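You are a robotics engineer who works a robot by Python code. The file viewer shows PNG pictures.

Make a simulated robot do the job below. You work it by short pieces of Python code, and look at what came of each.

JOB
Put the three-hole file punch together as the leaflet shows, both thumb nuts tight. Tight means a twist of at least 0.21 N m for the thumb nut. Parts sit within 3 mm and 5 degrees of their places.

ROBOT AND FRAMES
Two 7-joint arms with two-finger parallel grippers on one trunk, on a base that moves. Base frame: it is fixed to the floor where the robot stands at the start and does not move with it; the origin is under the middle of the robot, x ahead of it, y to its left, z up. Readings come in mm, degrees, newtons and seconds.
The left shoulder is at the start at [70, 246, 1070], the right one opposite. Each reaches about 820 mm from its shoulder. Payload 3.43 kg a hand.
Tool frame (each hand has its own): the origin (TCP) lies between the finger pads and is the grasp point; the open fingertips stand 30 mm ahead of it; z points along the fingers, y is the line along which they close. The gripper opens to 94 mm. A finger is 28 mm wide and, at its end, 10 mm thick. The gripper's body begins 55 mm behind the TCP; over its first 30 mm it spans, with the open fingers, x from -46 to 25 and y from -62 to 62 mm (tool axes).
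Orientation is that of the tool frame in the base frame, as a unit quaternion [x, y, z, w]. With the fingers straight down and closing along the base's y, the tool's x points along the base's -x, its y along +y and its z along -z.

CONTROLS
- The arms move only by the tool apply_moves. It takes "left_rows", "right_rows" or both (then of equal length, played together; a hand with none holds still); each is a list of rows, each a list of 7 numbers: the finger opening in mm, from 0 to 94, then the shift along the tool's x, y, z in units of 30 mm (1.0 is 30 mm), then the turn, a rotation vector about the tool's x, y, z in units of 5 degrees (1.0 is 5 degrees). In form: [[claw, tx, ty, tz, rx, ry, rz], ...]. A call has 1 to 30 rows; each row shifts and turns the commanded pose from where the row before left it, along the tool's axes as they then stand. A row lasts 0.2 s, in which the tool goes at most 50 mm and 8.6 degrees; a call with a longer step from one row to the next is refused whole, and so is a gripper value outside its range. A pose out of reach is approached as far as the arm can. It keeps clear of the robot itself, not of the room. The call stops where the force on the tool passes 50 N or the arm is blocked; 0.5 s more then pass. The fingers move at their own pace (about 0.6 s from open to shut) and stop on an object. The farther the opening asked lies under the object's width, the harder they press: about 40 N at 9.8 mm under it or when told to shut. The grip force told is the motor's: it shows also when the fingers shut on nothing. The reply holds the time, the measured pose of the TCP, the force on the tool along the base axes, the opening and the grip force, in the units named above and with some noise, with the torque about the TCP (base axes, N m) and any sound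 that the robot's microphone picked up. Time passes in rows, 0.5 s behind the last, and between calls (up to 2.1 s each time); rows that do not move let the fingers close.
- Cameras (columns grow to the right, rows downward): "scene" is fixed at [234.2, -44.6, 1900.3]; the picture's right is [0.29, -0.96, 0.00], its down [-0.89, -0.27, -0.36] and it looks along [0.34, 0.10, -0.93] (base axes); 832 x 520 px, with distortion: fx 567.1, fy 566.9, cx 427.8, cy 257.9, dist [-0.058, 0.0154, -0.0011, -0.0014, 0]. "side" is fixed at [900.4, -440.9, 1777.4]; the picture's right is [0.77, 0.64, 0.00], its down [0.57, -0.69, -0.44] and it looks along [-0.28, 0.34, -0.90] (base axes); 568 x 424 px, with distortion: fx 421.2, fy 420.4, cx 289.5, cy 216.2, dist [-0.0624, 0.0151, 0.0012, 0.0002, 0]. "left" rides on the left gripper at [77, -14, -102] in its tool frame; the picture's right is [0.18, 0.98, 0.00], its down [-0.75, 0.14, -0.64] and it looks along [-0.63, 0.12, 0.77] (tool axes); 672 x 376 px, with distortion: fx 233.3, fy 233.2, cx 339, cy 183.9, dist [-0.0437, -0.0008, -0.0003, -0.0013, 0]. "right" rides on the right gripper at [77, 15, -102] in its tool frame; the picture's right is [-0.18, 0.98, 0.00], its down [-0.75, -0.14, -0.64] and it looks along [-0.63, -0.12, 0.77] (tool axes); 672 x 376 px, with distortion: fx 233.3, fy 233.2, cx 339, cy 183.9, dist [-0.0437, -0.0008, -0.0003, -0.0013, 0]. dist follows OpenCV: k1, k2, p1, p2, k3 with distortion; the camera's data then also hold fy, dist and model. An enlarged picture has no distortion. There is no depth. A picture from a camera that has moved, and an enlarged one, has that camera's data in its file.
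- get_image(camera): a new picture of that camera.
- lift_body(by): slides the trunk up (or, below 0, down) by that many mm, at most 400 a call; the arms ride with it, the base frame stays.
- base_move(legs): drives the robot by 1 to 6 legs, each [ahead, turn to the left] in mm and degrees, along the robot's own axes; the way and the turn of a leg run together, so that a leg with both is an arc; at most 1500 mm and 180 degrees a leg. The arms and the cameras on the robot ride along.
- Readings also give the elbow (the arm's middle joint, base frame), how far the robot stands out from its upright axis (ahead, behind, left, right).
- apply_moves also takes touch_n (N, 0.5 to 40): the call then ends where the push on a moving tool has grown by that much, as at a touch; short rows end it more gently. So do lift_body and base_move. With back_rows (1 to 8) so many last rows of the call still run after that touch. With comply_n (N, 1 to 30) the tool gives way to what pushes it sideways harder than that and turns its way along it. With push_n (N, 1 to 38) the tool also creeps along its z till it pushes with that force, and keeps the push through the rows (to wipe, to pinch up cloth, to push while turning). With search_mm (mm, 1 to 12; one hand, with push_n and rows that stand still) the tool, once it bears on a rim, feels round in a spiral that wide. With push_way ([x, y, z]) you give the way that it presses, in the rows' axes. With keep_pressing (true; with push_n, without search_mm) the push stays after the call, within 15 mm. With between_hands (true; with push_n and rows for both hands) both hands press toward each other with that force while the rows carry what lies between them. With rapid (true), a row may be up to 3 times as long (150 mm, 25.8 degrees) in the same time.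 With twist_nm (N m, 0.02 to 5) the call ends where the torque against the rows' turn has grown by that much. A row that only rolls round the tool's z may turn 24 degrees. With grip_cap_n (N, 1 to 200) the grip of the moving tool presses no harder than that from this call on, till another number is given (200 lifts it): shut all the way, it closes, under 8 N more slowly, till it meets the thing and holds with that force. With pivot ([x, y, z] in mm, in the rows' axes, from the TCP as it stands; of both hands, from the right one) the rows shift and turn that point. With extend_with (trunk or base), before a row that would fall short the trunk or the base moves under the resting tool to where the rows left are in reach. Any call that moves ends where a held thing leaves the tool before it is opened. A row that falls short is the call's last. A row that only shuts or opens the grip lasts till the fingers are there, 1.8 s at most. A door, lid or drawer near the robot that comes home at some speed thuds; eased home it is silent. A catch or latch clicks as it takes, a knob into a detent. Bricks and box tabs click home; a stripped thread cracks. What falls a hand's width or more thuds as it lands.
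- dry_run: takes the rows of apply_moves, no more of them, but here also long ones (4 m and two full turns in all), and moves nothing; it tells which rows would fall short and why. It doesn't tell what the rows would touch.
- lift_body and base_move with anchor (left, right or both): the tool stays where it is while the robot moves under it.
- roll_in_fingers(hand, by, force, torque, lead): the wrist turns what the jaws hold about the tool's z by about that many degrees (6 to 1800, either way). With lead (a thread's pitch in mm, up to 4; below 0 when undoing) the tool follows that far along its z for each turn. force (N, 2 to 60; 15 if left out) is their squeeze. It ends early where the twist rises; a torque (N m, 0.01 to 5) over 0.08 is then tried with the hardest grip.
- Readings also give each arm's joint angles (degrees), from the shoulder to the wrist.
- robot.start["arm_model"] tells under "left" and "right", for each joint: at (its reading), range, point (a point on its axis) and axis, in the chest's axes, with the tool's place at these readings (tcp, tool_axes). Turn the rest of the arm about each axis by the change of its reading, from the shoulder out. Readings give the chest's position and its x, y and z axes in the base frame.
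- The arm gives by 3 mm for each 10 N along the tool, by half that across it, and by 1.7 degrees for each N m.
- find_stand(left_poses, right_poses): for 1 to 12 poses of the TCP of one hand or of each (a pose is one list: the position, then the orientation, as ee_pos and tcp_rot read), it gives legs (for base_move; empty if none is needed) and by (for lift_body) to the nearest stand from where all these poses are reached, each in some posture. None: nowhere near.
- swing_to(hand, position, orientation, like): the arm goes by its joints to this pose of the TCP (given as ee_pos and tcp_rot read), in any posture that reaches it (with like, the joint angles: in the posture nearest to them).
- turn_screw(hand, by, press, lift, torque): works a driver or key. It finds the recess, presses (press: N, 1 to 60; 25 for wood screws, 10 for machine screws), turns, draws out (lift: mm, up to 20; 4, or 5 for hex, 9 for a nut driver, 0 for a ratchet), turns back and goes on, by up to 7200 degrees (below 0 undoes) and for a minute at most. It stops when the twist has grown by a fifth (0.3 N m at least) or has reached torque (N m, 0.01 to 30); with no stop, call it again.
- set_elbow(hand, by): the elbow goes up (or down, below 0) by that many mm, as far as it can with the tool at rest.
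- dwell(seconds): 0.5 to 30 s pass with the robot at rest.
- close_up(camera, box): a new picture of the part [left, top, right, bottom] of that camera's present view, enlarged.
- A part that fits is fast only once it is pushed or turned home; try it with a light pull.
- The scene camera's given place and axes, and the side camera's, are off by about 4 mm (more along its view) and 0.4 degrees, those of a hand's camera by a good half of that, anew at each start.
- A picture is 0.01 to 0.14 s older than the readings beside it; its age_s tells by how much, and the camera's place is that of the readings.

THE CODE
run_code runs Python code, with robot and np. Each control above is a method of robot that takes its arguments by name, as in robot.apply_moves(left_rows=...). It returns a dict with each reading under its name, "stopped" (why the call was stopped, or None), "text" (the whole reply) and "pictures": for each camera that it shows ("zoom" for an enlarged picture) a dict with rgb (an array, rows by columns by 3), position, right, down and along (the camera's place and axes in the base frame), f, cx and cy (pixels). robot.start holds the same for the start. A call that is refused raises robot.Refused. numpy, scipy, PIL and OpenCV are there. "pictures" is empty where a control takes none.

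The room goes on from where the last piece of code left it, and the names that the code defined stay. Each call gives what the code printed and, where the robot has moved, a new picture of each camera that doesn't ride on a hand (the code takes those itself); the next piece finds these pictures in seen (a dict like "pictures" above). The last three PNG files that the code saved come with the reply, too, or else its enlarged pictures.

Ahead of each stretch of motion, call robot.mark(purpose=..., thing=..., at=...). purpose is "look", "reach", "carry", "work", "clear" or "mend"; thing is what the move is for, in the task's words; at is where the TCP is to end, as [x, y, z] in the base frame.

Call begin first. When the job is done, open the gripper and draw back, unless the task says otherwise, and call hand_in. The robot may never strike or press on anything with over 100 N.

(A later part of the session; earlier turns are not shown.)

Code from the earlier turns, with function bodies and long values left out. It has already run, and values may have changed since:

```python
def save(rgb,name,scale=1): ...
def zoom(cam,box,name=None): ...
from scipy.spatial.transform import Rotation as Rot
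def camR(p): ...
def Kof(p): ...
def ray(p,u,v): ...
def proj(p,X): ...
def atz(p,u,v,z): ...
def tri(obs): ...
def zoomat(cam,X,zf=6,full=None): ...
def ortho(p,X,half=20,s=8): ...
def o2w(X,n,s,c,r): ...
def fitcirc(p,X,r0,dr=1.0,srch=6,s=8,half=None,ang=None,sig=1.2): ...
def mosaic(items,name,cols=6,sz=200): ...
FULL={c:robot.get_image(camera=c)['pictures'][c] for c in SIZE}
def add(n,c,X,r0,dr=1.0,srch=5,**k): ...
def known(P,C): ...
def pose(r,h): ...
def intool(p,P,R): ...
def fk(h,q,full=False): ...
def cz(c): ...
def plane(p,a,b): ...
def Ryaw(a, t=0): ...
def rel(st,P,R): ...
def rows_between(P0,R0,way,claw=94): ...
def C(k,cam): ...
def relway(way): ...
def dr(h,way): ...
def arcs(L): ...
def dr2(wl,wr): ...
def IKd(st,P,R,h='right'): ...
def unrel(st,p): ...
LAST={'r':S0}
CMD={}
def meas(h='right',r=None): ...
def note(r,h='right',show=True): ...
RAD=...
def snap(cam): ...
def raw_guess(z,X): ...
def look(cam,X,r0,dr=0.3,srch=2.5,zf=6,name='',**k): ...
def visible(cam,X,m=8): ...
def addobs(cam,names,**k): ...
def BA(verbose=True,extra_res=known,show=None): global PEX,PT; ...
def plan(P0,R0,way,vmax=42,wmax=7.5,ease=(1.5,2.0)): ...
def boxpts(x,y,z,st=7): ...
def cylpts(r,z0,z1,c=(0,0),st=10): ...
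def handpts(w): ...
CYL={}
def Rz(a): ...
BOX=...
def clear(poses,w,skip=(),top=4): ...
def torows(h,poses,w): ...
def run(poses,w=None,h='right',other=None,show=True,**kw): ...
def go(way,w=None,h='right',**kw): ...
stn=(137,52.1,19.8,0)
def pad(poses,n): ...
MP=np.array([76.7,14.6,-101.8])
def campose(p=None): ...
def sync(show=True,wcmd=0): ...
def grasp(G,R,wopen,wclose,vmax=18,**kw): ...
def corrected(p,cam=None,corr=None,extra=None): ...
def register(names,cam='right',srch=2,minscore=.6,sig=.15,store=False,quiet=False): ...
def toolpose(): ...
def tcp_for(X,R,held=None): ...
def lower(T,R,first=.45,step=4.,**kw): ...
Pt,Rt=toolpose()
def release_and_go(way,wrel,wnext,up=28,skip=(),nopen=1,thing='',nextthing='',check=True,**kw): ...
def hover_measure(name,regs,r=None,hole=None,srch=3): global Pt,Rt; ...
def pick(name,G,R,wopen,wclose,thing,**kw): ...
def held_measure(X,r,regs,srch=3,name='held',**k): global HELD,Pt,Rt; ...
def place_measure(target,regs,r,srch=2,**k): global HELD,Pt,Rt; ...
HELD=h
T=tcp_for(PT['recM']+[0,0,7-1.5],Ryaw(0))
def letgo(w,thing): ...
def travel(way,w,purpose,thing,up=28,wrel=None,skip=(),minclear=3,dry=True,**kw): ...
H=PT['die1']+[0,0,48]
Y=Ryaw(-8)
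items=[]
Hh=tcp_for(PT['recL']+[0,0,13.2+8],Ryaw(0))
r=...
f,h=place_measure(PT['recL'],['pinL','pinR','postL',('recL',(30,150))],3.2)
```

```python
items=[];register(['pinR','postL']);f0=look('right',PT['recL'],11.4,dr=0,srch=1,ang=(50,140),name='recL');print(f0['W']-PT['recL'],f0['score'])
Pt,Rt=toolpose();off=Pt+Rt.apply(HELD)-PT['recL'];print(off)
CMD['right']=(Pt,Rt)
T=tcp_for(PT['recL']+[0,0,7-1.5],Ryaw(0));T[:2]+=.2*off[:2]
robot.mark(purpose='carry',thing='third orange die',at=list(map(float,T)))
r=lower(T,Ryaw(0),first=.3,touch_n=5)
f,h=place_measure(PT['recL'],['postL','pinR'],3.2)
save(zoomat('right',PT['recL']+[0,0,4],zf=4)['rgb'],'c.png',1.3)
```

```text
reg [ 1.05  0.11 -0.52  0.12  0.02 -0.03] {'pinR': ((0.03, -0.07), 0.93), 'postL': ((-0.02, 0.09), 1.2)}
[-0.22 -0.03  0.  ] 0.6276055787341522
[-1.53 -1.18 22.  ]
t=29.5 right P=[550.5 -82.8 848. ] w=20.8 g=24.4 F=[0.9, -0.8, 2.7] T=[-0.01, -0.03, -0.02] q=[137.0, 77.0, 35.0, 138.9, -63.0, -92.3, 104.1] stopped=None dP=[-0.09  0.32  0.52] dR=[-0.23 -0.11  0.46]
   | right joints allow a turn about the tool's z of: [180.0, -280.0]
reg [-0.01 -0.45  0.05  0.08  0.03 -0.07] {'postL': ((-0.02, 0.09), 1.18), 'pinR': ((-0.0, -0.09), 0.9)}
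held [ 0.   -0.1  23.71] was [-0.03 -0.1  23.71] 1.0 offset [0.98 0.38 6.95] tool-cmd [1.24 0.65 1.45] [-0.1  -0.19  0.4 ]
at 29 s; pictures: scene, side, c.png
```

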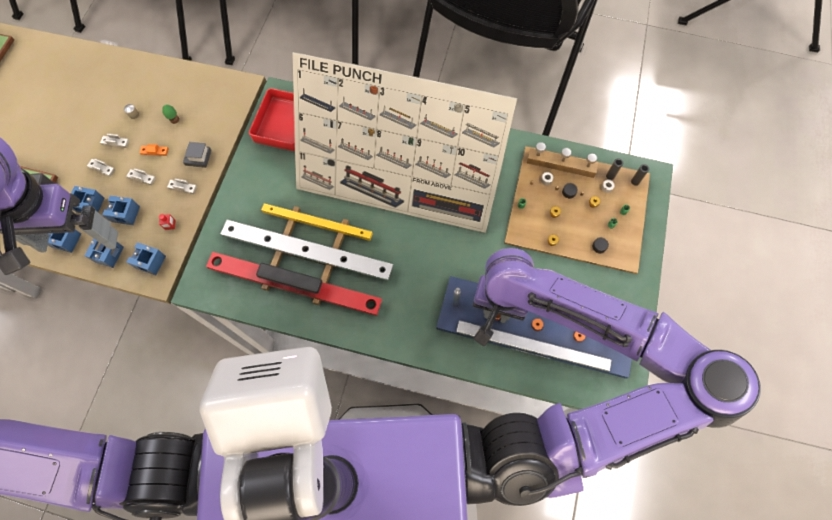

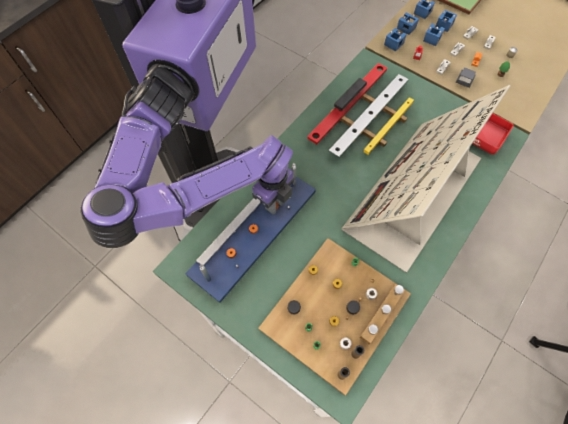

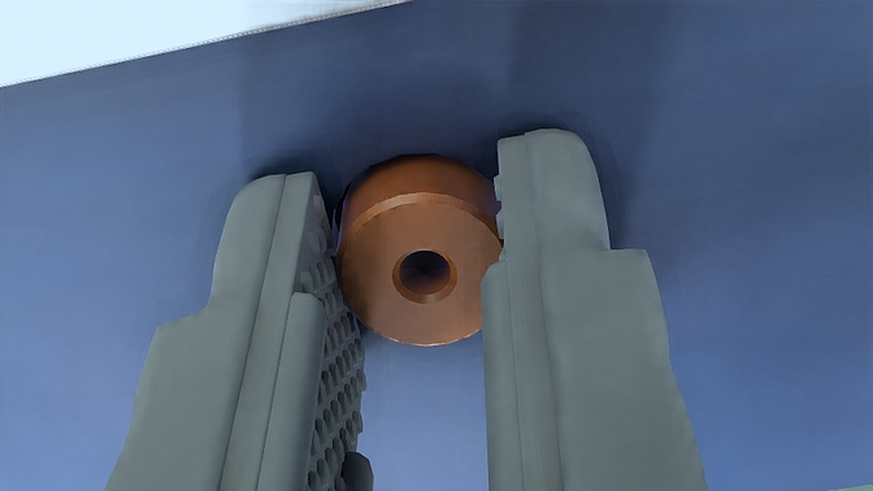

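```python
letgo(32,'third orange die');CYL['dieL']=(PT['recL']+[0,0,8],11)
def baryaw(a,b): d=PT[a]-PT[b];return np.degrees(np.arctan2(d[1],d[0]))
YC=(PT['yeL']+PT['yeR'])/2;yy=baryaw('yeL','yeR');print(YC,yy,baryaw('pinL','pinR'),baryaw('postL','postR'))
H=YC+[0,0,50]
r=travel([(np.array([610,-30,905]),Ryaw(10),60),(H+[0,-60,28],Ryaw(yy-6),50),(H,Ryaw(yy))],30,'reach','yellow bar',up=35,wrel=32,skip=['dieL','base'],wmax=8.2)
snap('right');items=[];register(['wh2','wh1','whL','yeL','redL','wh3']);Pt,Rt=toolpose();print(Pt-CMD['right'][0],(Rt*CMD['right'][1].inv()).as_rotvec(degrees=True));CMD['right']=(Pt,Rt)
mosaic(items,'a.png',cols=6,sz=200);save(FULL['right']['rgb'],'b.png',1.6)
```

```text
t=30.0 right P=[550.9 -82.3 847.9] w=31.6 g=0.1 F=[-0.1, -1.0, 0.6] T=[-0.01, 0.0, -0.01] q=[137.0, 77.0, 34.9, 138.9, -63.1, -92.2, 104.0] stopped=None dP=[-0.93  0.17 -1.03] dR=[-0.13  0.19  0.06]
   | left_mean force: [-0.11, 0.16, 0.09] | right_mean force: [0.02, -0.73, 1.73] | right joints allow a turn about the tool's z of: [180.0, -280.0]
[634.98 325.24 827.4 ] 91.04388205635674 91.8033837142268 91.78393101511593
15 rows [('postL', 13.6, 0), ('pinL', 15.6, 0), ('strip', 19.0, 0), ('yellow', 21.8, 14)]
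t=33.8 right P=[635.5 326.4 876.3] w=30.0 g=0.0 F=[0.7, 0.0, -0.1] T=[0.01, 0.0, 0.03] q=[96.8, -10.1, 75.0, 46.4, -42.5, -100.4, 14.5] stopped=None dP=[ 0.52  1.16 -1.1 ] dR=[-0.25  0.57 -0.23]
   | right joints allow a turn about the tool's z of: [170.0, -190.0]
  weak whL 0.16
  weak yeL 0.51
  weak redL 0.24
reg [ 1.59 -1.18 -0.79 -0.04 -0.03 -0.04] {'wh2': ((0.07, -0.04), 1.16), 'wh1': ((-0.13, -0.0), 0.92)}
[ 1.94  0.22 -0.25] [-0.17  0.53 -0.08]
at 34 s; pictures: scene, side, a.png, b.png
```

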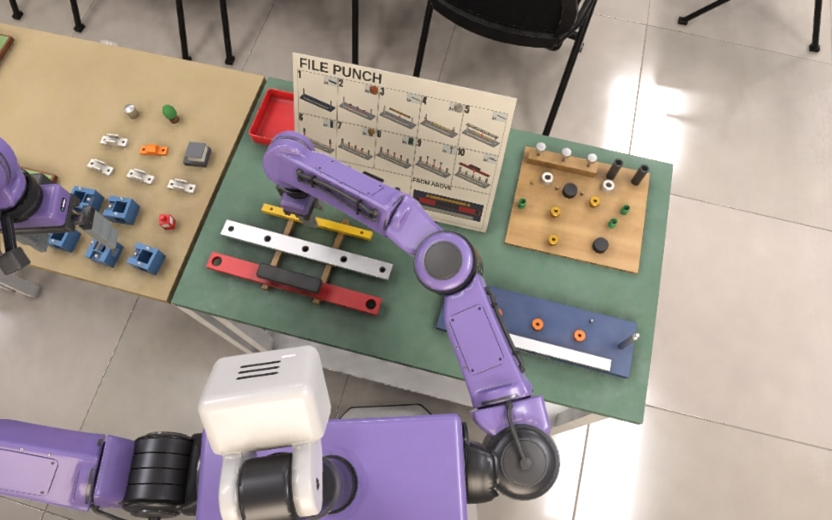

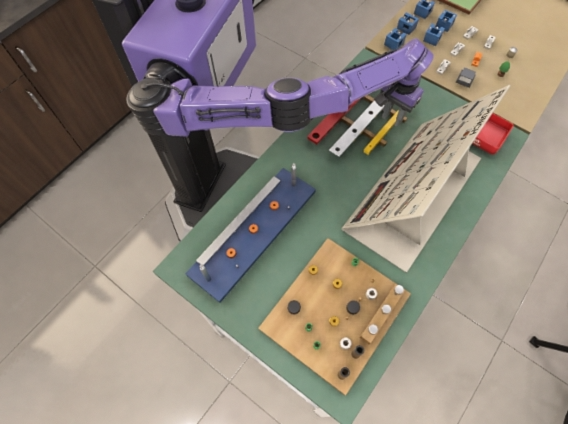

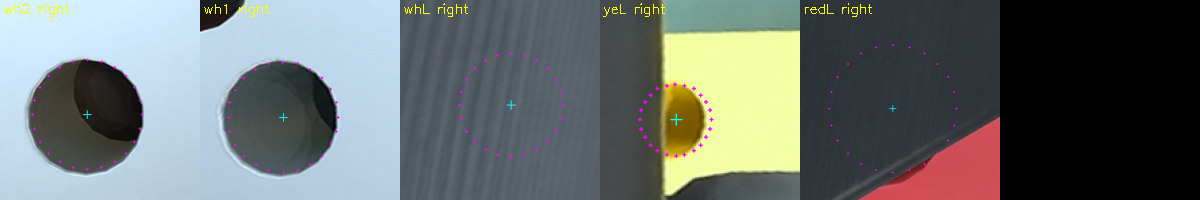

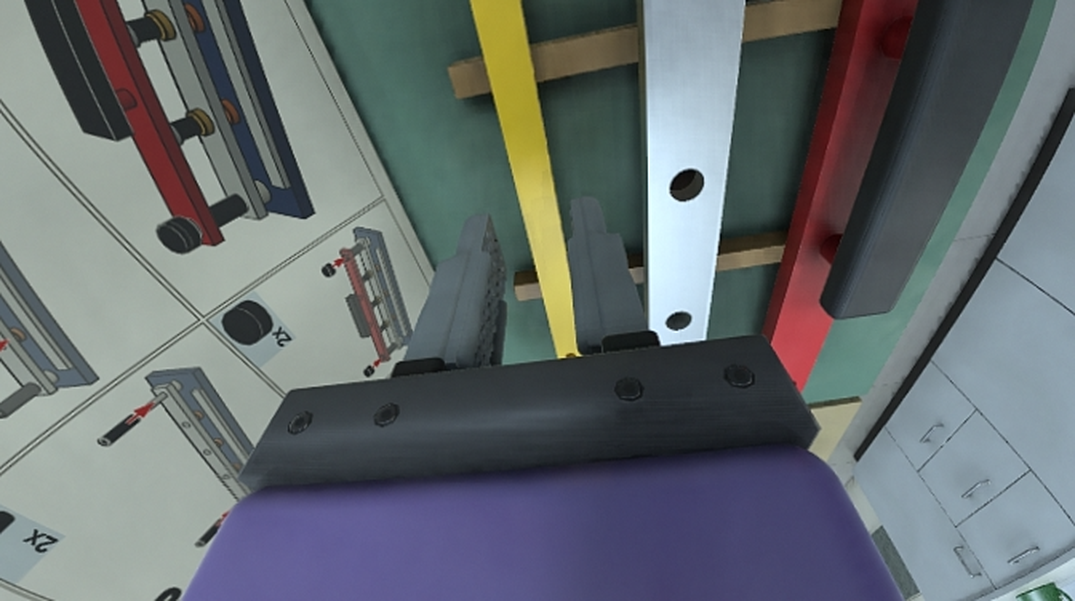

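```python
G=YC+[0,0,21.3];print(clear([(G,Ryaw(yy))],30))
r=pick('yellow',G,Ryaw(yy),30,7,'yellow bar')
snap('right');items=[];register(['wh2','wh1']);Pt,Rt=toolpose();print(Pt-CMD['right'][0],(Rt*CMD['right'][1].inv()).as_rotvec(degrees=True));CMD['right']=(Pt,Rt)
snap('scene');snap('side')
for c in('scene','side'):
    for n in('yeL','yeR'):
        f=look(c,PT[n],3.3,dr=0,srch=2.5,name=n);print(c,n,f['W']-PT[n],f['score'])
mosaic(items,'a.png',cols=6,sz=200);save(FULL['right']['rgb'],'b.png',1.6)
```

```text
[('yellow', 6.6, 0), ('table', 17.2, 0), ('white', 21.8, 0), ('leaflet', 42.5, 0)]
t=35.8 right P=[636.  326.3 848.3] w=14.9 g=28.0 F=[0.3, -1.5, 0.8] T=[0.01, 0.01, 0.01] q=[94.7, -9.8, 72.8, 47.6, -45.5, -95.5, 13.1] stopped=None dP=[ 1.02  1.06 -0.4 ] dR=[ 0.16 -0.16 -0.07]
   | left_mean force: [0.14, 0.05, -0.2] | right_mean force: [0.12, -0.17, 0.29] | right joints allow a turn about the tool's z of: [170.0, -190.0]
  weak wh1 0.1
reg [ 0.03 -1.68 -0.67 -0.03 -0.01  0.01] {'wh2': ((-0.01, -0.05), 0.92)}
[ 1.93  0.34 -0.98] [ 0.18 -0.24 -0.06]
scene yeL [2.03 0.28 0.  ] 1.2347945372815128
scene yeR [2.   0.31 0.  ] 0.9662479071730474
side yeL [-2.25 -0.84  0.  ] 0.2566024663133237
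side yeR [2.03 0.41 0.  ] 0.8848931433674453
at 36 s; pictures: scene, side, a.png, b.png
```

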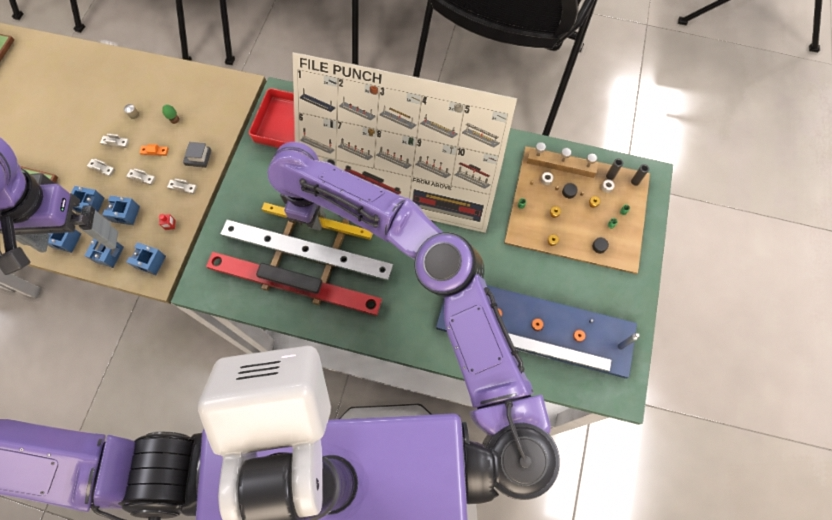

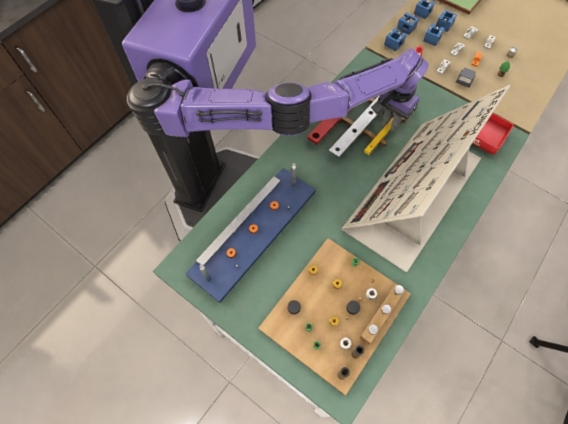

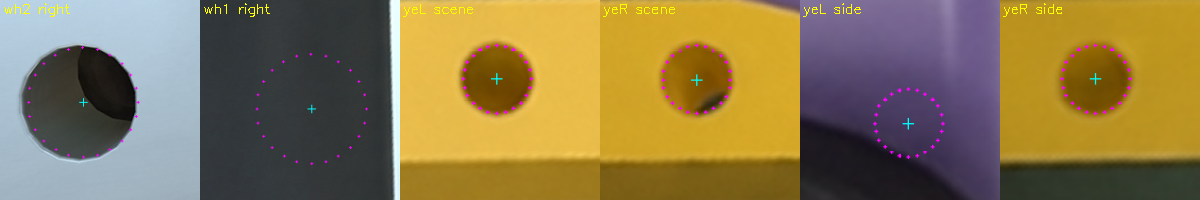

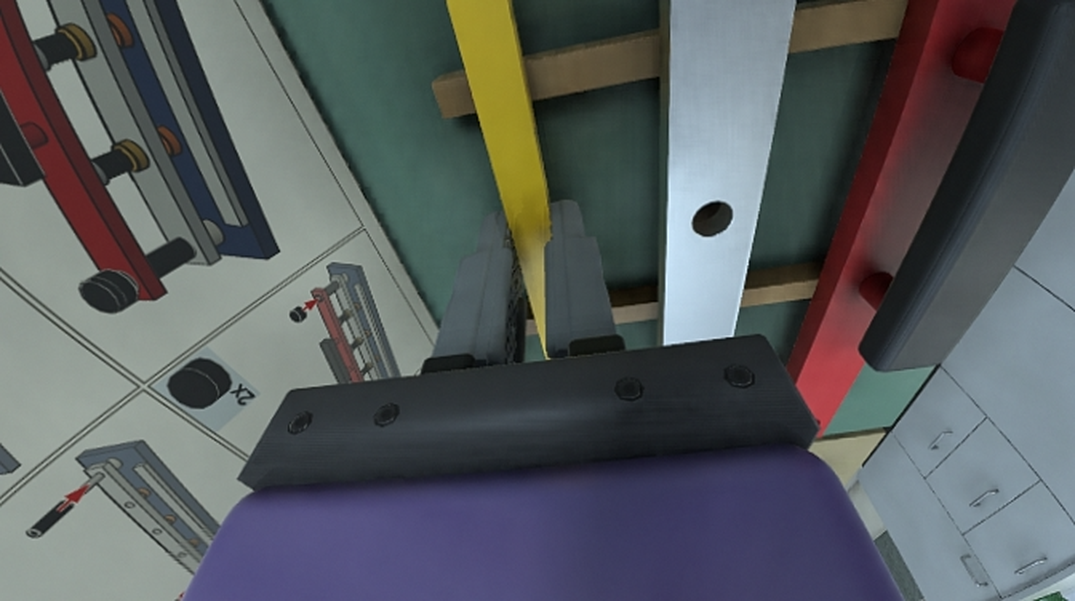

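```python
items=[];f=look('right',PT['wh2'],7.4,dr=.5,srch=1.5,name='wh2');print(f['r'],f['W']-PT['wh2'],f['score'])
for n in('wh1','wh2','wh3'): RAD[n]=round(f['r'],2)
register(['wh2']);Pt,Rt=toolpose();CMD['right']=(Pt,Rt)
BL=Rt.inv().apply(PT['yeL']+[2.03,.3,0]-Pt);BR=Rt.inv().apply(PT['yeR']+[2.01,.35,0]-Pt);print(BL,BR)
def bar_pose(TL,TR,BL,BR,dz=0):
    "tool pose that puts the held points BL,BR level over TL,TR"
    a=(BL-BR)/np.linalg.norm(BL-BR);z=np.array([0,0,1.]);z=z-a*(a@z);z/=np.linalg.norm(z)
    b=(TL-TR)*[1,1,0];b/=np.linalg.norm(b);d=np.array([0,0,-1.])
    R=Rot.from_matrix(np.array([b,d,np.cross(b,d)]).T@np.array([a,z,np.cross(a,z)]))
    return (TL+TR)/2+[0,0,dz]-R.apply((BL+BR)/2),R
Hh,Rh=bar_pose(PT['pinL'],PT['pinR'],BL,BR,13+7);print(Hh,Rh.as_euler('xyz',degrees=True))
del BOX['yellow']
# the bar passes on the far side of the left post
way=[(np.array([625,150,885]),Rh,60),(np.array([608,-90,888]),Rh,60),(Hh+[0,0,16],Rh,10),(Hh,Rh)]
ps=plan(Pt,Rt,[(Pt+[0,0,36],Rt,22)]+way)
print('post gap',min(np.min(np.linalg.norm((R.apply(np.linspace(BL*1.2,BR*1.2,60))+P-PT['postL'])[:,:2],axis=1))-14 for P,R in ps))
r=travel(way,7,'carry','yellow bar',up=36,ease=(1.5,3))
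def bar_check(TL,TR,nameR,z=None):
    for c in('scene','side'):
        snap(c)
        for B,T,n in((BL,TL,'L'),(BR,TR,'R')):
            X=Pt+Rt.apply(B);f=look(c,X,nameR,dr=0,srch=2.5,name=n);print(c,n,'pred-target',(X-T)[:2],'seen-target',(f['W']-T)[:2],round(f['score'],2))
snap('right');items=[];register(['pinL','postL','pinR']);Pt,Rt=toolpose();print(Pt-CMD['right'][0],(Rt*CMD['right'][1].inv()).as_rotvec(degrees=True));CMD['right']=(Pt,Rt)
bar_check(PT['pinL'],PT['pinR'],3.3)
mosaic(items,'a.png',cols=6,sz=200);save(FULL['right']['rgb'],'b.png',1.6)
```

```text
7.49375 [-0.06  0.56  0.  ] 1.6716785594923467
reg [ 0.03 -1.68 -0.67 -0.03 -0.01  0.01] {'wh2': ((-0.01, -0.05), 0.88)}
[-99.92   0.08  20.62] [100.07  -0.09  20.02]
[ 587.51 -164.84  869.4 ] [180.     0.17 -88.25]
post gap 32.03341084004975
15 rows [('dieM', 14.3, 14), ('base', 21.8, 14), ('postL', 25.9, 8), ('pinL', 28.8, 10)]
t=39.3 right P=[ 584.6 -166.6  867.6] w=14.9 g=27.4 F=[-0.1, 0.4, -1.1] T=[0.02, -0.02, -0.01] q=[118.7, 97.9, 59.6, 134.2, -57.8, -111.1, 1.3] stopped=None dP=[-2.91 -1.76 -1.8 ] dR=[-0.09  0.08  0.03]
   | right joints allow a turn about the tool's z of: [170.0, -170.0]
  weak pinL 0.11
  weak postL 0.09
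reg [0. 0. 0. 0. 0. 0.] {}
[-1.77 -1.72 -2.53] [-0.02  0.15  0.23]
scene L pred-target [-2.22 -1.71] seen-target [-2.22 -0.46] 1.13
scene R pred-target [-1.43 -1.74] seen-target [ 1.1 -1.8] 0.19
side L pred-target [-2.22 -1.71] seen-target [-2.4  -0.28] 1.23
side R pred-target [-1.43 -1.74] seen-target [-1.87 -0.36] 1.2
at 39 s; pictures: scene, side, a.png, b.png
```

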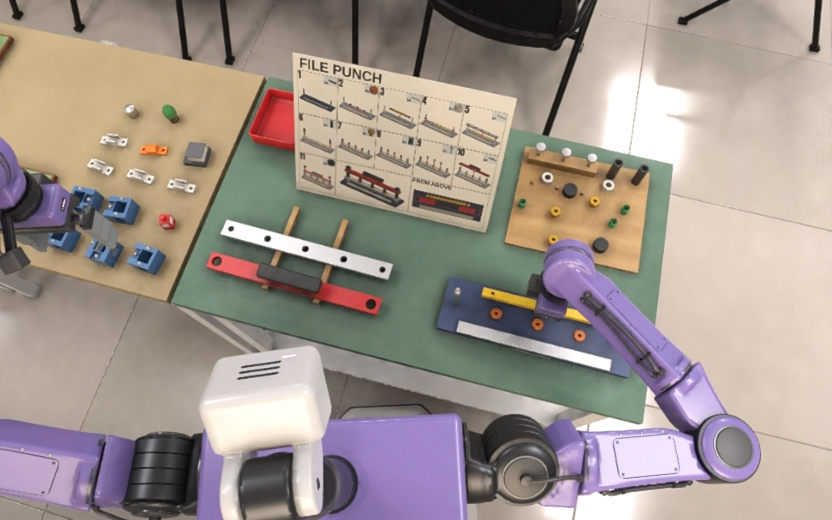

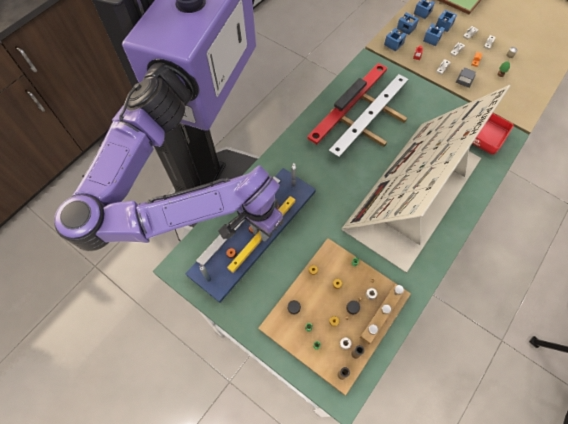

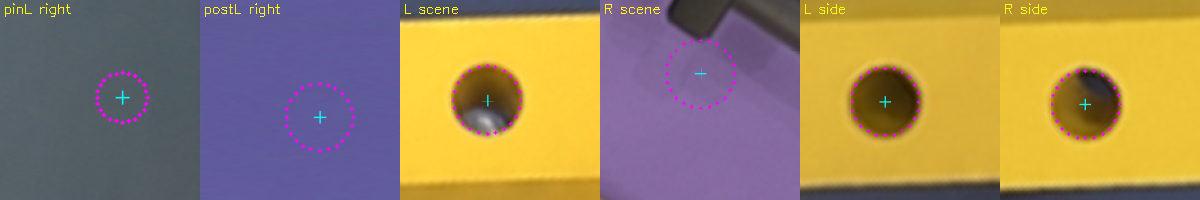

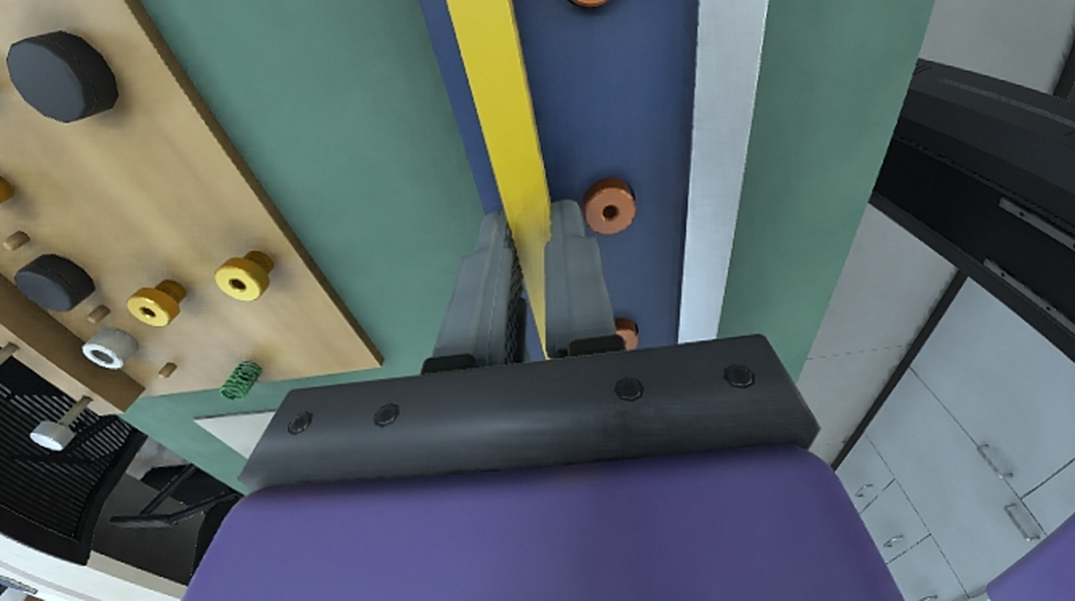

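```python
def bar_see(TL,TR,r,zL,cams=('scene','side'),minscore=.8):
    out={}
    for c in cams: snap(c)
    for B,T,n in((BL,TL,'L'),(BR,TR,'R')):
        X=Pt+Rt.apply(B);fs=[look(c,X,r,dr=0,srch=2.5,name=n) for c in cams];fs=[f for f in fs if f['score']>minscore]
        for f in fs: print(' ',n,f['cam'],(f['W']-T)[:2],round(f['score'],2))
        if len(fs)==2:
            W,e=tri([(corrected(f['p']),*f['uv']) for f in fs]);print('  tri',W-T,e,'pred z',X[2]-T[2])
        out[n]=np.mean([f['W'] for f in fs],0) if fs else None
    return out['L'],out['R']
def bar_fix(WL,WR,TL,TR,gain=1):
    d=((TL+TR)-(WL+WR))/2*[1,1,0];a=np.degrees(np.arctan2(*(TL-TR)[1::-1])-np.arctan2(*(WL-WR)[1::-1]));print('shift',d,'yaw',round(a,3))
    return CMD['right'][0]+gain*d,Rz(gain*a)*CMD['right'][1]
items=[];WL,WR=bar_see(PT['pinL'],PT['pinR'],3.3,0)
P1,R1=bar_fix(WL,WR,PT['pinL'],PT['pinR'],.9);P1=P1+[0,0,-2]
robot.mark(purpose='carry',thing='yellow bar',at=list(map(float,P1)))
r=run(plan(*CMD['right'],[(P1,R1)],vmax=3))
Pt,Rt=CMD['right'];items=[];WL,WR=bar_see(PT['pinL'],PT['pinR'],3.3,0)
mosaic(items,'a.png',cols=4,sz=200)
```

```text
L scene [-2.22 -0.46] 1.12
  L side [-2.44 -0.28] 1.24
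  tri [-2.32 -0.44 17.79] [0.02 0.02] pred z 17.437506820043495
  R side [-1.87 -0.36] 1.2
shift [ 2.1   0.36 -0.  ] yaw -0.132
t=39.9 right P=[ 586.8 -165.   865.2] w=14.9 g=27.8 F=[1.2, -0.2, 0.2] T=[-0.01, 0.01, 0.0] q=[118.6, 97.7, 59.3, 134.0, -58.2, -110.7, 1.1] stopped=None dP=[-0.82  1.23  0.33] dR=[-0.07 -0.07 -0.08]
   | right joints allow a turn about the tool's z of: [170.0, -170.0]
  L scene [-0.9  -0.44] 1.24
  L side [-1.4  -0.07] 1.22
  tri [-1.15 -0.4  16.22] [0.03 0.03] pred z 15.437506820043495
  R side [-1.25 -0.1 ] 1.18
at 40 s; pictures: scene, side, a.png
```

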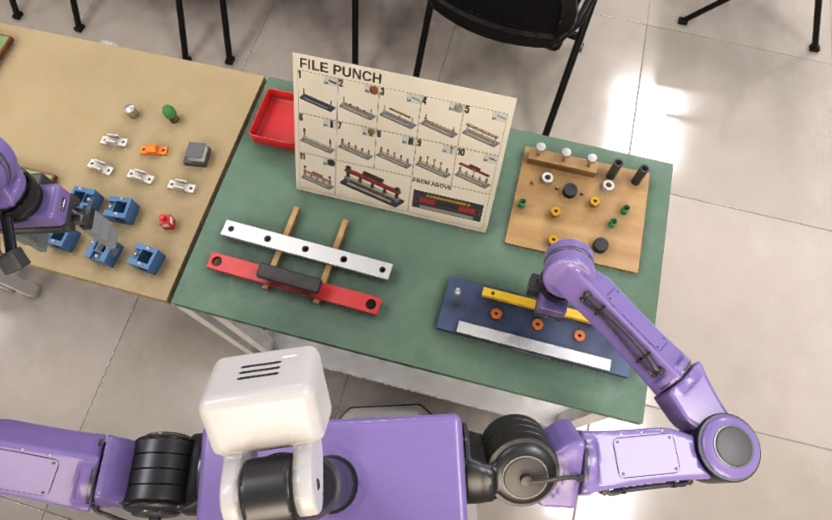

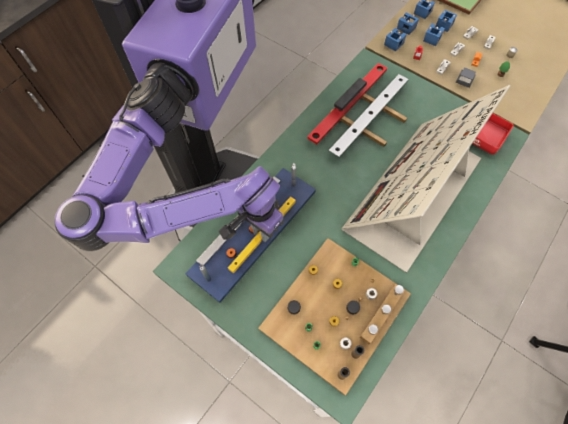

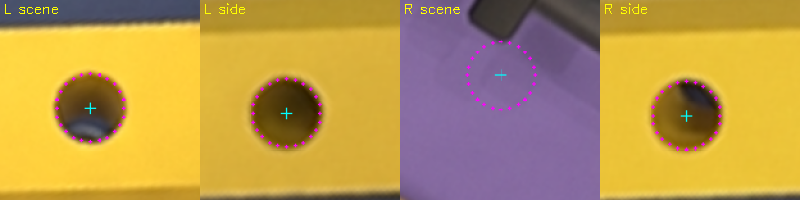

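```python
T=CMD['right'][0]+[.75,.3,-16]
robot.mark(purpose='carry',thing='yellow bar',at=list(map(float,T)))
r=lower(T,CMD['right'][1],first=.12,step=2.5,touch_n=8)
Pt,Rt=meas();items=[];WL,WR=bar_see(PT['pinL'],PT['pinR'],3.3,0,minscore=.6)
mosaic(items,'a.png',cols=4,sz=200);save(zoomat('side',PT['recM']+[20,0,0],zf=3.2)['rgb'],'b.png',1.6)
```

```text
t=41.9 right P=[ 587.5 -164.3  852.6] w=14.9 g=28.0 F=[-1.6, -2.0, 2.8] T=[0.01, 0.03, -0.02] q=[117.7, 97.2, 57.4, 133.4, -61.7, -107.2, -0.6] stopped=None dP=[-0.87  1.63  3.73] dR=[ 0.09 -0.23 -0.08]
   | right joints allow a turn about the tool's z of: [170.0, -170.0]
  L scene [0.03 0.37] 1.3
  L side [ 0.88 -0.16] 1.13
  tri [0.45 0.35 2.04] [0. 0.] pred z 3.3184392342186584
  R side [0.7  0.26] 1.25
at 42 s; pictures: scene, side, a.png, b.png
```

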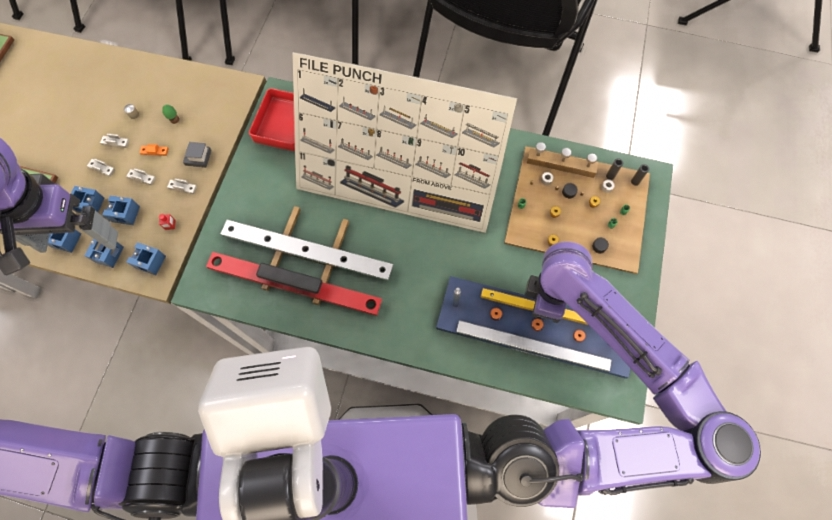

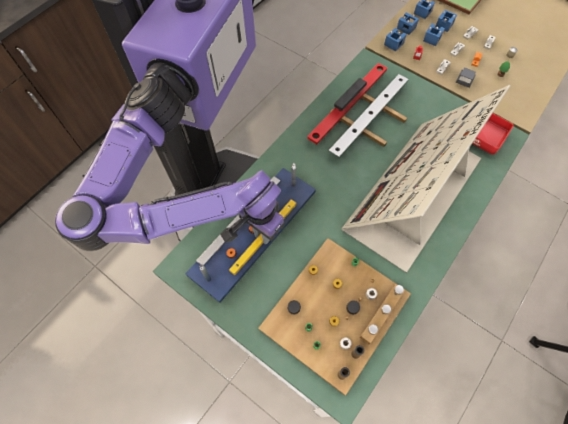

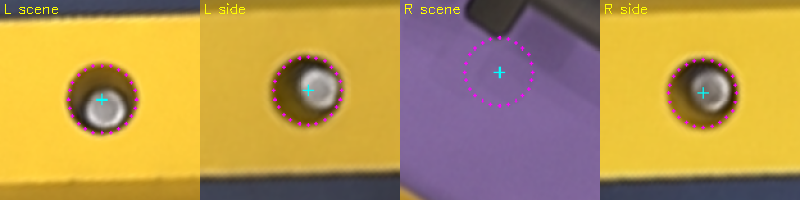

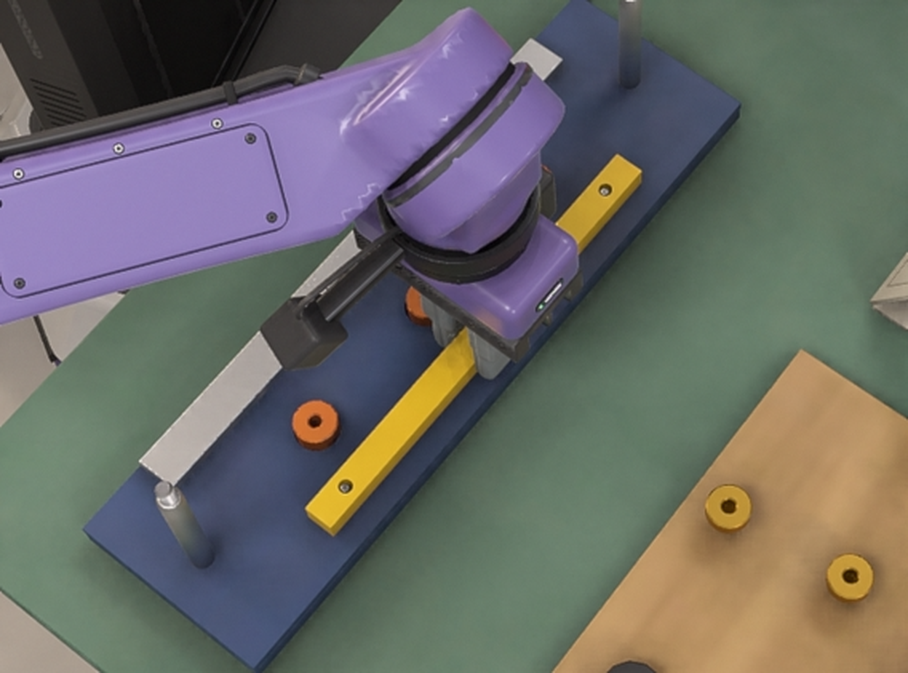

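```python
BOX['yellow']=((PT['pinL']+PT['pinR'])/2*[1,1,0]+[0,0,825],[8,120,6.5],Rz(1.8))
def tip_pose(X,R): return np.array(X,float)-R.apply([0,0,30])
for n,ws,leans in(('sp1',30,(0,)),('sp2',31,(8,))):
    for t in leans:
        for yw in range(-40,101,10):
            R=Ryaw(yw,t);G=tip_pose(PT[n]+[0,0,-6.5],R)
            print(n,t,yw,round(IKd(stn,G,R)),clear([(G,R),(G+[0,0,12],R),(G+[0,0,30],R)],ws,skip=[n,'table','board'],top=3))
```

```text
sp1 0 -40 593 [('leaflet', -2.8, 0), ('peg2', 0.5, 0), ('block', 6.6, 0)]
sp1 0 -30 593 [('peg2', 0.9, 0), ('leaflet', 5.3, 0), ('block', 8.3, 0)]
sp1 0 -20 593 [('peg2', 0.8, 0), ('peg1', 7.6, 0), ('block', 11.0, 0)]
sp1 0 -10 593 [('peg2', 0.4, 0), ('peg1', 3.5, 0), ('nut1', 14.6, 0)]
sp1 0 0 593 [('peg2', 0.4, 0), ('peg1', 0.5, 0), ('nut1', 13.3, 0)]
sp1 0 10 593 [('peg2', 0.4, 0), ('peg1', 2.2, 0), ('nut1', 11.8, 0)]
sp1 0 20 593 [('peg2', 3.7, 0), ('peg1', 3.7, 0), ('nut1', 12.0, 0)]
sp1 0 30 593 [('peg1', 4.2, 0), ('peg2', 6.9, 0), ('pin2', 9.3, 0)]
sp1 0 40 593 [('peg1', 3.7, 0), ('block', 7.5, 0), ('pin2', 8.3, 0)]
sp1 0 50 593 [('peg1', 2.2, 0), ('block', 6.0, 0), ('pin2', 10.1, 0)]
sp1 0 60 593 [('peg1', 0.6, 0), ('block', 5.2, 0), ('pin2', 11.3, 0)]
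sp1 0 70 593 [('peg1', 3.5, 0), ('block', 5.3, 0), ('pin2', 11.1, 0)]
sp1 0 80 593 [('block', 6.1, 0), ('peg1', 7.6, 0), ('pin2', 9.3, 0)]
sp1 0 90 593 [('block', 6.7, 0), ('pin2', 8.3, 0), ('peg2', 9.0, 0)]
sp1 0 100 593 [('peg2', 6.2, 0), ('block', 6.4, 0), ('pin2', 10.1, 0)]
sp2 8 -40 593 [('sl1', 1.4, 0), ('block', 7.3, 0), ('pin3', 17.5, 0)]
sp2 8 -30 590 [('sl1', 4.3, 0), ('block', 8.5, 0), ('pin3', 18.7, 0)]
sp2 8 -20 589 [('sl1', 7.6, 0), ('block', 8.6, 0), ('pin3', 18.2, 0)]
sp2 8 -10 588 [('block', 8.3, 0), ('sl1', 11.2, 0), ('pin3', 16.8, 0)]
sp2 8 0 588 [('block', 7.1, 0), ('sl1', 11.2, 0), ('pin3', 17.4, 0)]
sp2 8 10 590 [('sl1', 7.6, 0), ('block', 9.7, 0), ('bush3', 18.4, 0)]
sp2 8 20 592 [('sl1', 4.3, 0), ('bush3', 13.7, 0), ('block', 13.9, 0)]
sp2 8 30 595 [('sl1', 1.4, 0), ('bush3', 10.7, 0), ('block', 17.4, 0)]
sp2 8 40 599 [('sl1', -2.0, 0), ('bush3', 9.9, 0), ('block', 20.3, 0)]
sp2 8 50 603 [('sl1', -6.2, 0), ('bush3', 11.5, 0), ('sl2', 22.2, 0)]
sp2 8 60 608 [('sl1', -7.5, 0), ('bush3', 13.8, 0), ('sl2', 19.8, 0)]
sp2 8 70 613 [('sl1', -9.0, 0), ('bush3', 14.6, 0), ('sl2', 19.7, 0)]
sp2 8 80 618 [('sl1', -9.4, 0), ('bush3', 14.2, 0), ('block', 20.1, 0)]
sp2 8 90 624 [('sl1', -9.7, 0), ('bush3', 13.9, 0), ('block', 17.2, 0)]
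sp2 8 100 629 [('sl1', -9.3, 0), ('block', 13.2, 0), ('bush3', 14.3, 0)]
at 42 s; pictures: none, as the robot has not moved
```

```python
CMD['right']=(CMD['right'][0]+[0,0,3.2],CMD['right'][1]) if False else meas()
letgo(20,'yellow bar')
Y=Ryaw(91);H=PT['sp1']+[0,0,46]
r=travel([(np.array([680,-150,897]),Y,60),(H+[-8,-2,28],Y,22),(H,Y)],30,'reach','white spacer',up=32,wrel=20,skip=['yellow','dieM','base'],ease=(1.5,3))
items=[];f=hover_measure('sp1',['sp1','bush2','pin1','bush1'])
mosaic(items,'a.png',cols=6,sz=200);save(FULL['right']['rgb'],'b.png',1.6)
```

```text
t=43.4 right P=[ 587.6 -164.3  852.5] w=20.0 g=0.0 F=[-0.7, -0.1, -0.3] T=[0.0, -0.01, 0.01] q=[117.7, 97.3, 57.4, 133.4, -61.6, -107.3, -0.6] stopped=None dP=[ 0.1  0.  -0.1] dR=[0. 0. 0.]
   | left_mean force: [0.09, 0.34, 0.14] | right_mean force: [-0.33, -0.02, 0.14] | right joints allow a turn about the tool's z of: [170.0, -170.0]
11 rows [('pin2', 8.4, 10), ('pin1', 12.0, 10), ('block', 13.4, 10), ('sp1', 16.4, 10)]
t=46.1 right P=[ 878.3 -113.5  865.9] w=29.6 g=0.0 F=[0.1, -0.2, 0.2] T=[0.01, -0.02, 0.01] q=[99.5, 39.4, 64.8, 47.4, -41.5, -97.6, -36.5] stopped=None dP=[ 1.37 -0.36 -3.56] dR=[ 0.16  0.16 -0.03]
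   | right joints allow a turn about the tool's z of: [230.0, -140.0]
  weak pin1 0.21
reg [ 1.02 -1.5  -0.46 -0.02 -0.03  0.  ] {'sp1': ((-0.05, 0.02), 1.08), 'bush2': ((-0.04, -0.11), 0.96), 'bush1': ((-0.02, -0.02), 1.06)}
sp1 d [-0.03 -0.03  0.  ] 1.02 tool [ 879.45 -114.46  865.68] cmd [ 876.93 -113.14  869.46]
at 46 s; pictures: scene, side, a.png, b.png
```

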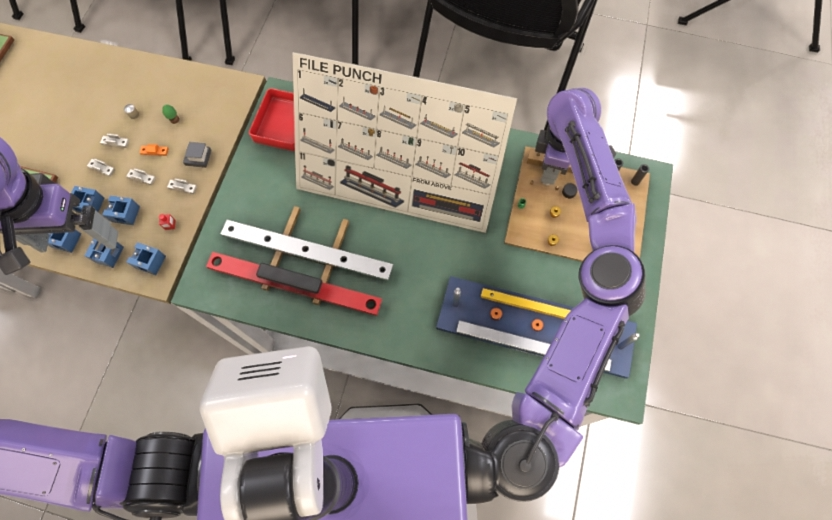

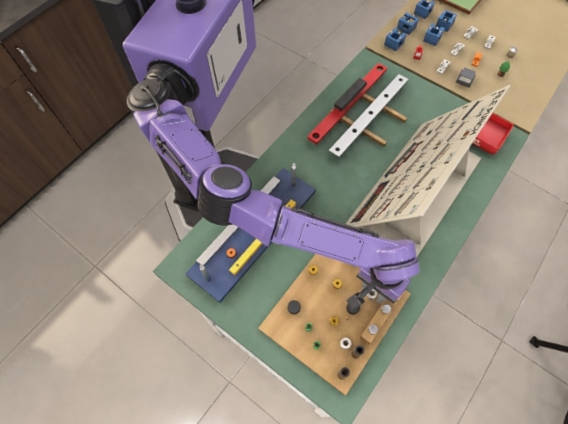

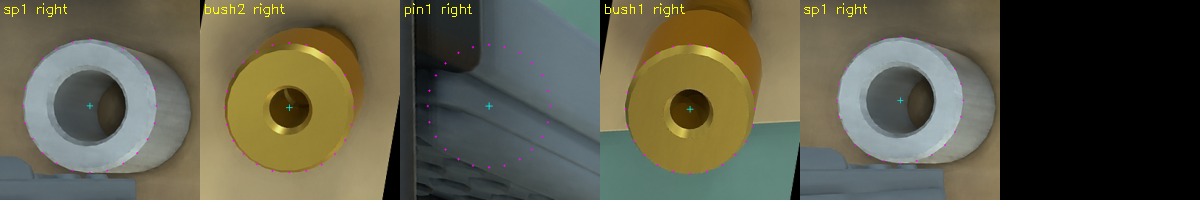

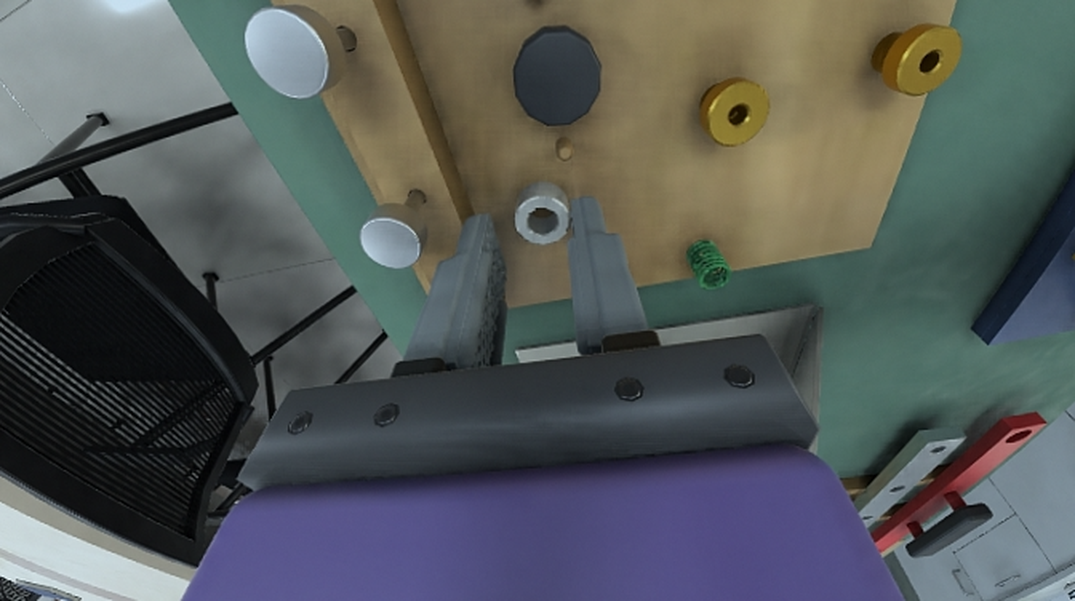

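```python
def grasp(G,R,wopen,wclose,vmax=12,first=.35,**kw):
    P0=CMD['right'][0];way=[]
    if np.linalg.norm((G-P0)[:2])>.8 and P0[2]-G[2]>10: way.append((np.array([G[0],G[1],P0[2]-first*(P0[2]-G[2])]),R,4))
    ps=plan(*CMD['right'],way+[(G,R)],vmax=vmax,ease=(1,1.5))
    return run(ps+[ps[-1]]*3,[wopen]*(len(ps)+1)+[wclose]*2,**kw)
items=[]
r=pick('sp1',PT['sp1']+[-.3,0,23.5],Y,32,17,'white spacer',vmax=8)
f=held_measure(PT['sp1'],12,['bush2','bush1'])
f2=look('right',f['W'],6.6,dr=.8,srch=1.5,name='bore');print(f2['W']-f['W'],f2['r'],f2['score'])
mosaic(items,'a.png',cols=4,sz=260);save(zoomat('right',PT['sp1'],zf=4)['rgb'],'b.png',1.3)
```

```text
t=48.0 right P=[ 874.8 -112.9  847.2] w=22.3 g=19.3 F=[0.5, -0.3, -0.2] T=[-0.01, -0.03, -0.01] q=[98.6, 40.0, 63.7, 49.4, -43.1, -94.6, -36.6] stopped=None dP=[-1.83  0.24  0.24] dR=[-0.32 -0.    0.13]
   | left_mean force: [0.03, -0.12, 0.17] | right_mean force: [-0.03, -0.12, 0.02] | right joints allow a turn about the tool's z of: [230.0, -140.0]
reg [ 1.34 -1.21 -0.78 -0.02 -0.02  0.  ] {'bush2': ((-0.14, -0.1), 0.98), 'bush1': ((0.01, -0.02), 0.94)}
held [-1.68 -0.11 23.58] 0.66 moved [-1.31  0.25  0.  ] tool-cmd [-1.08 -1.26  0.09] [-0.42  0.04  0.04]
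[-0.06  0.    0.  ] 6.425 1.0293388318189425
at 48 s; pictures: scene, side, a.png, b.png
```

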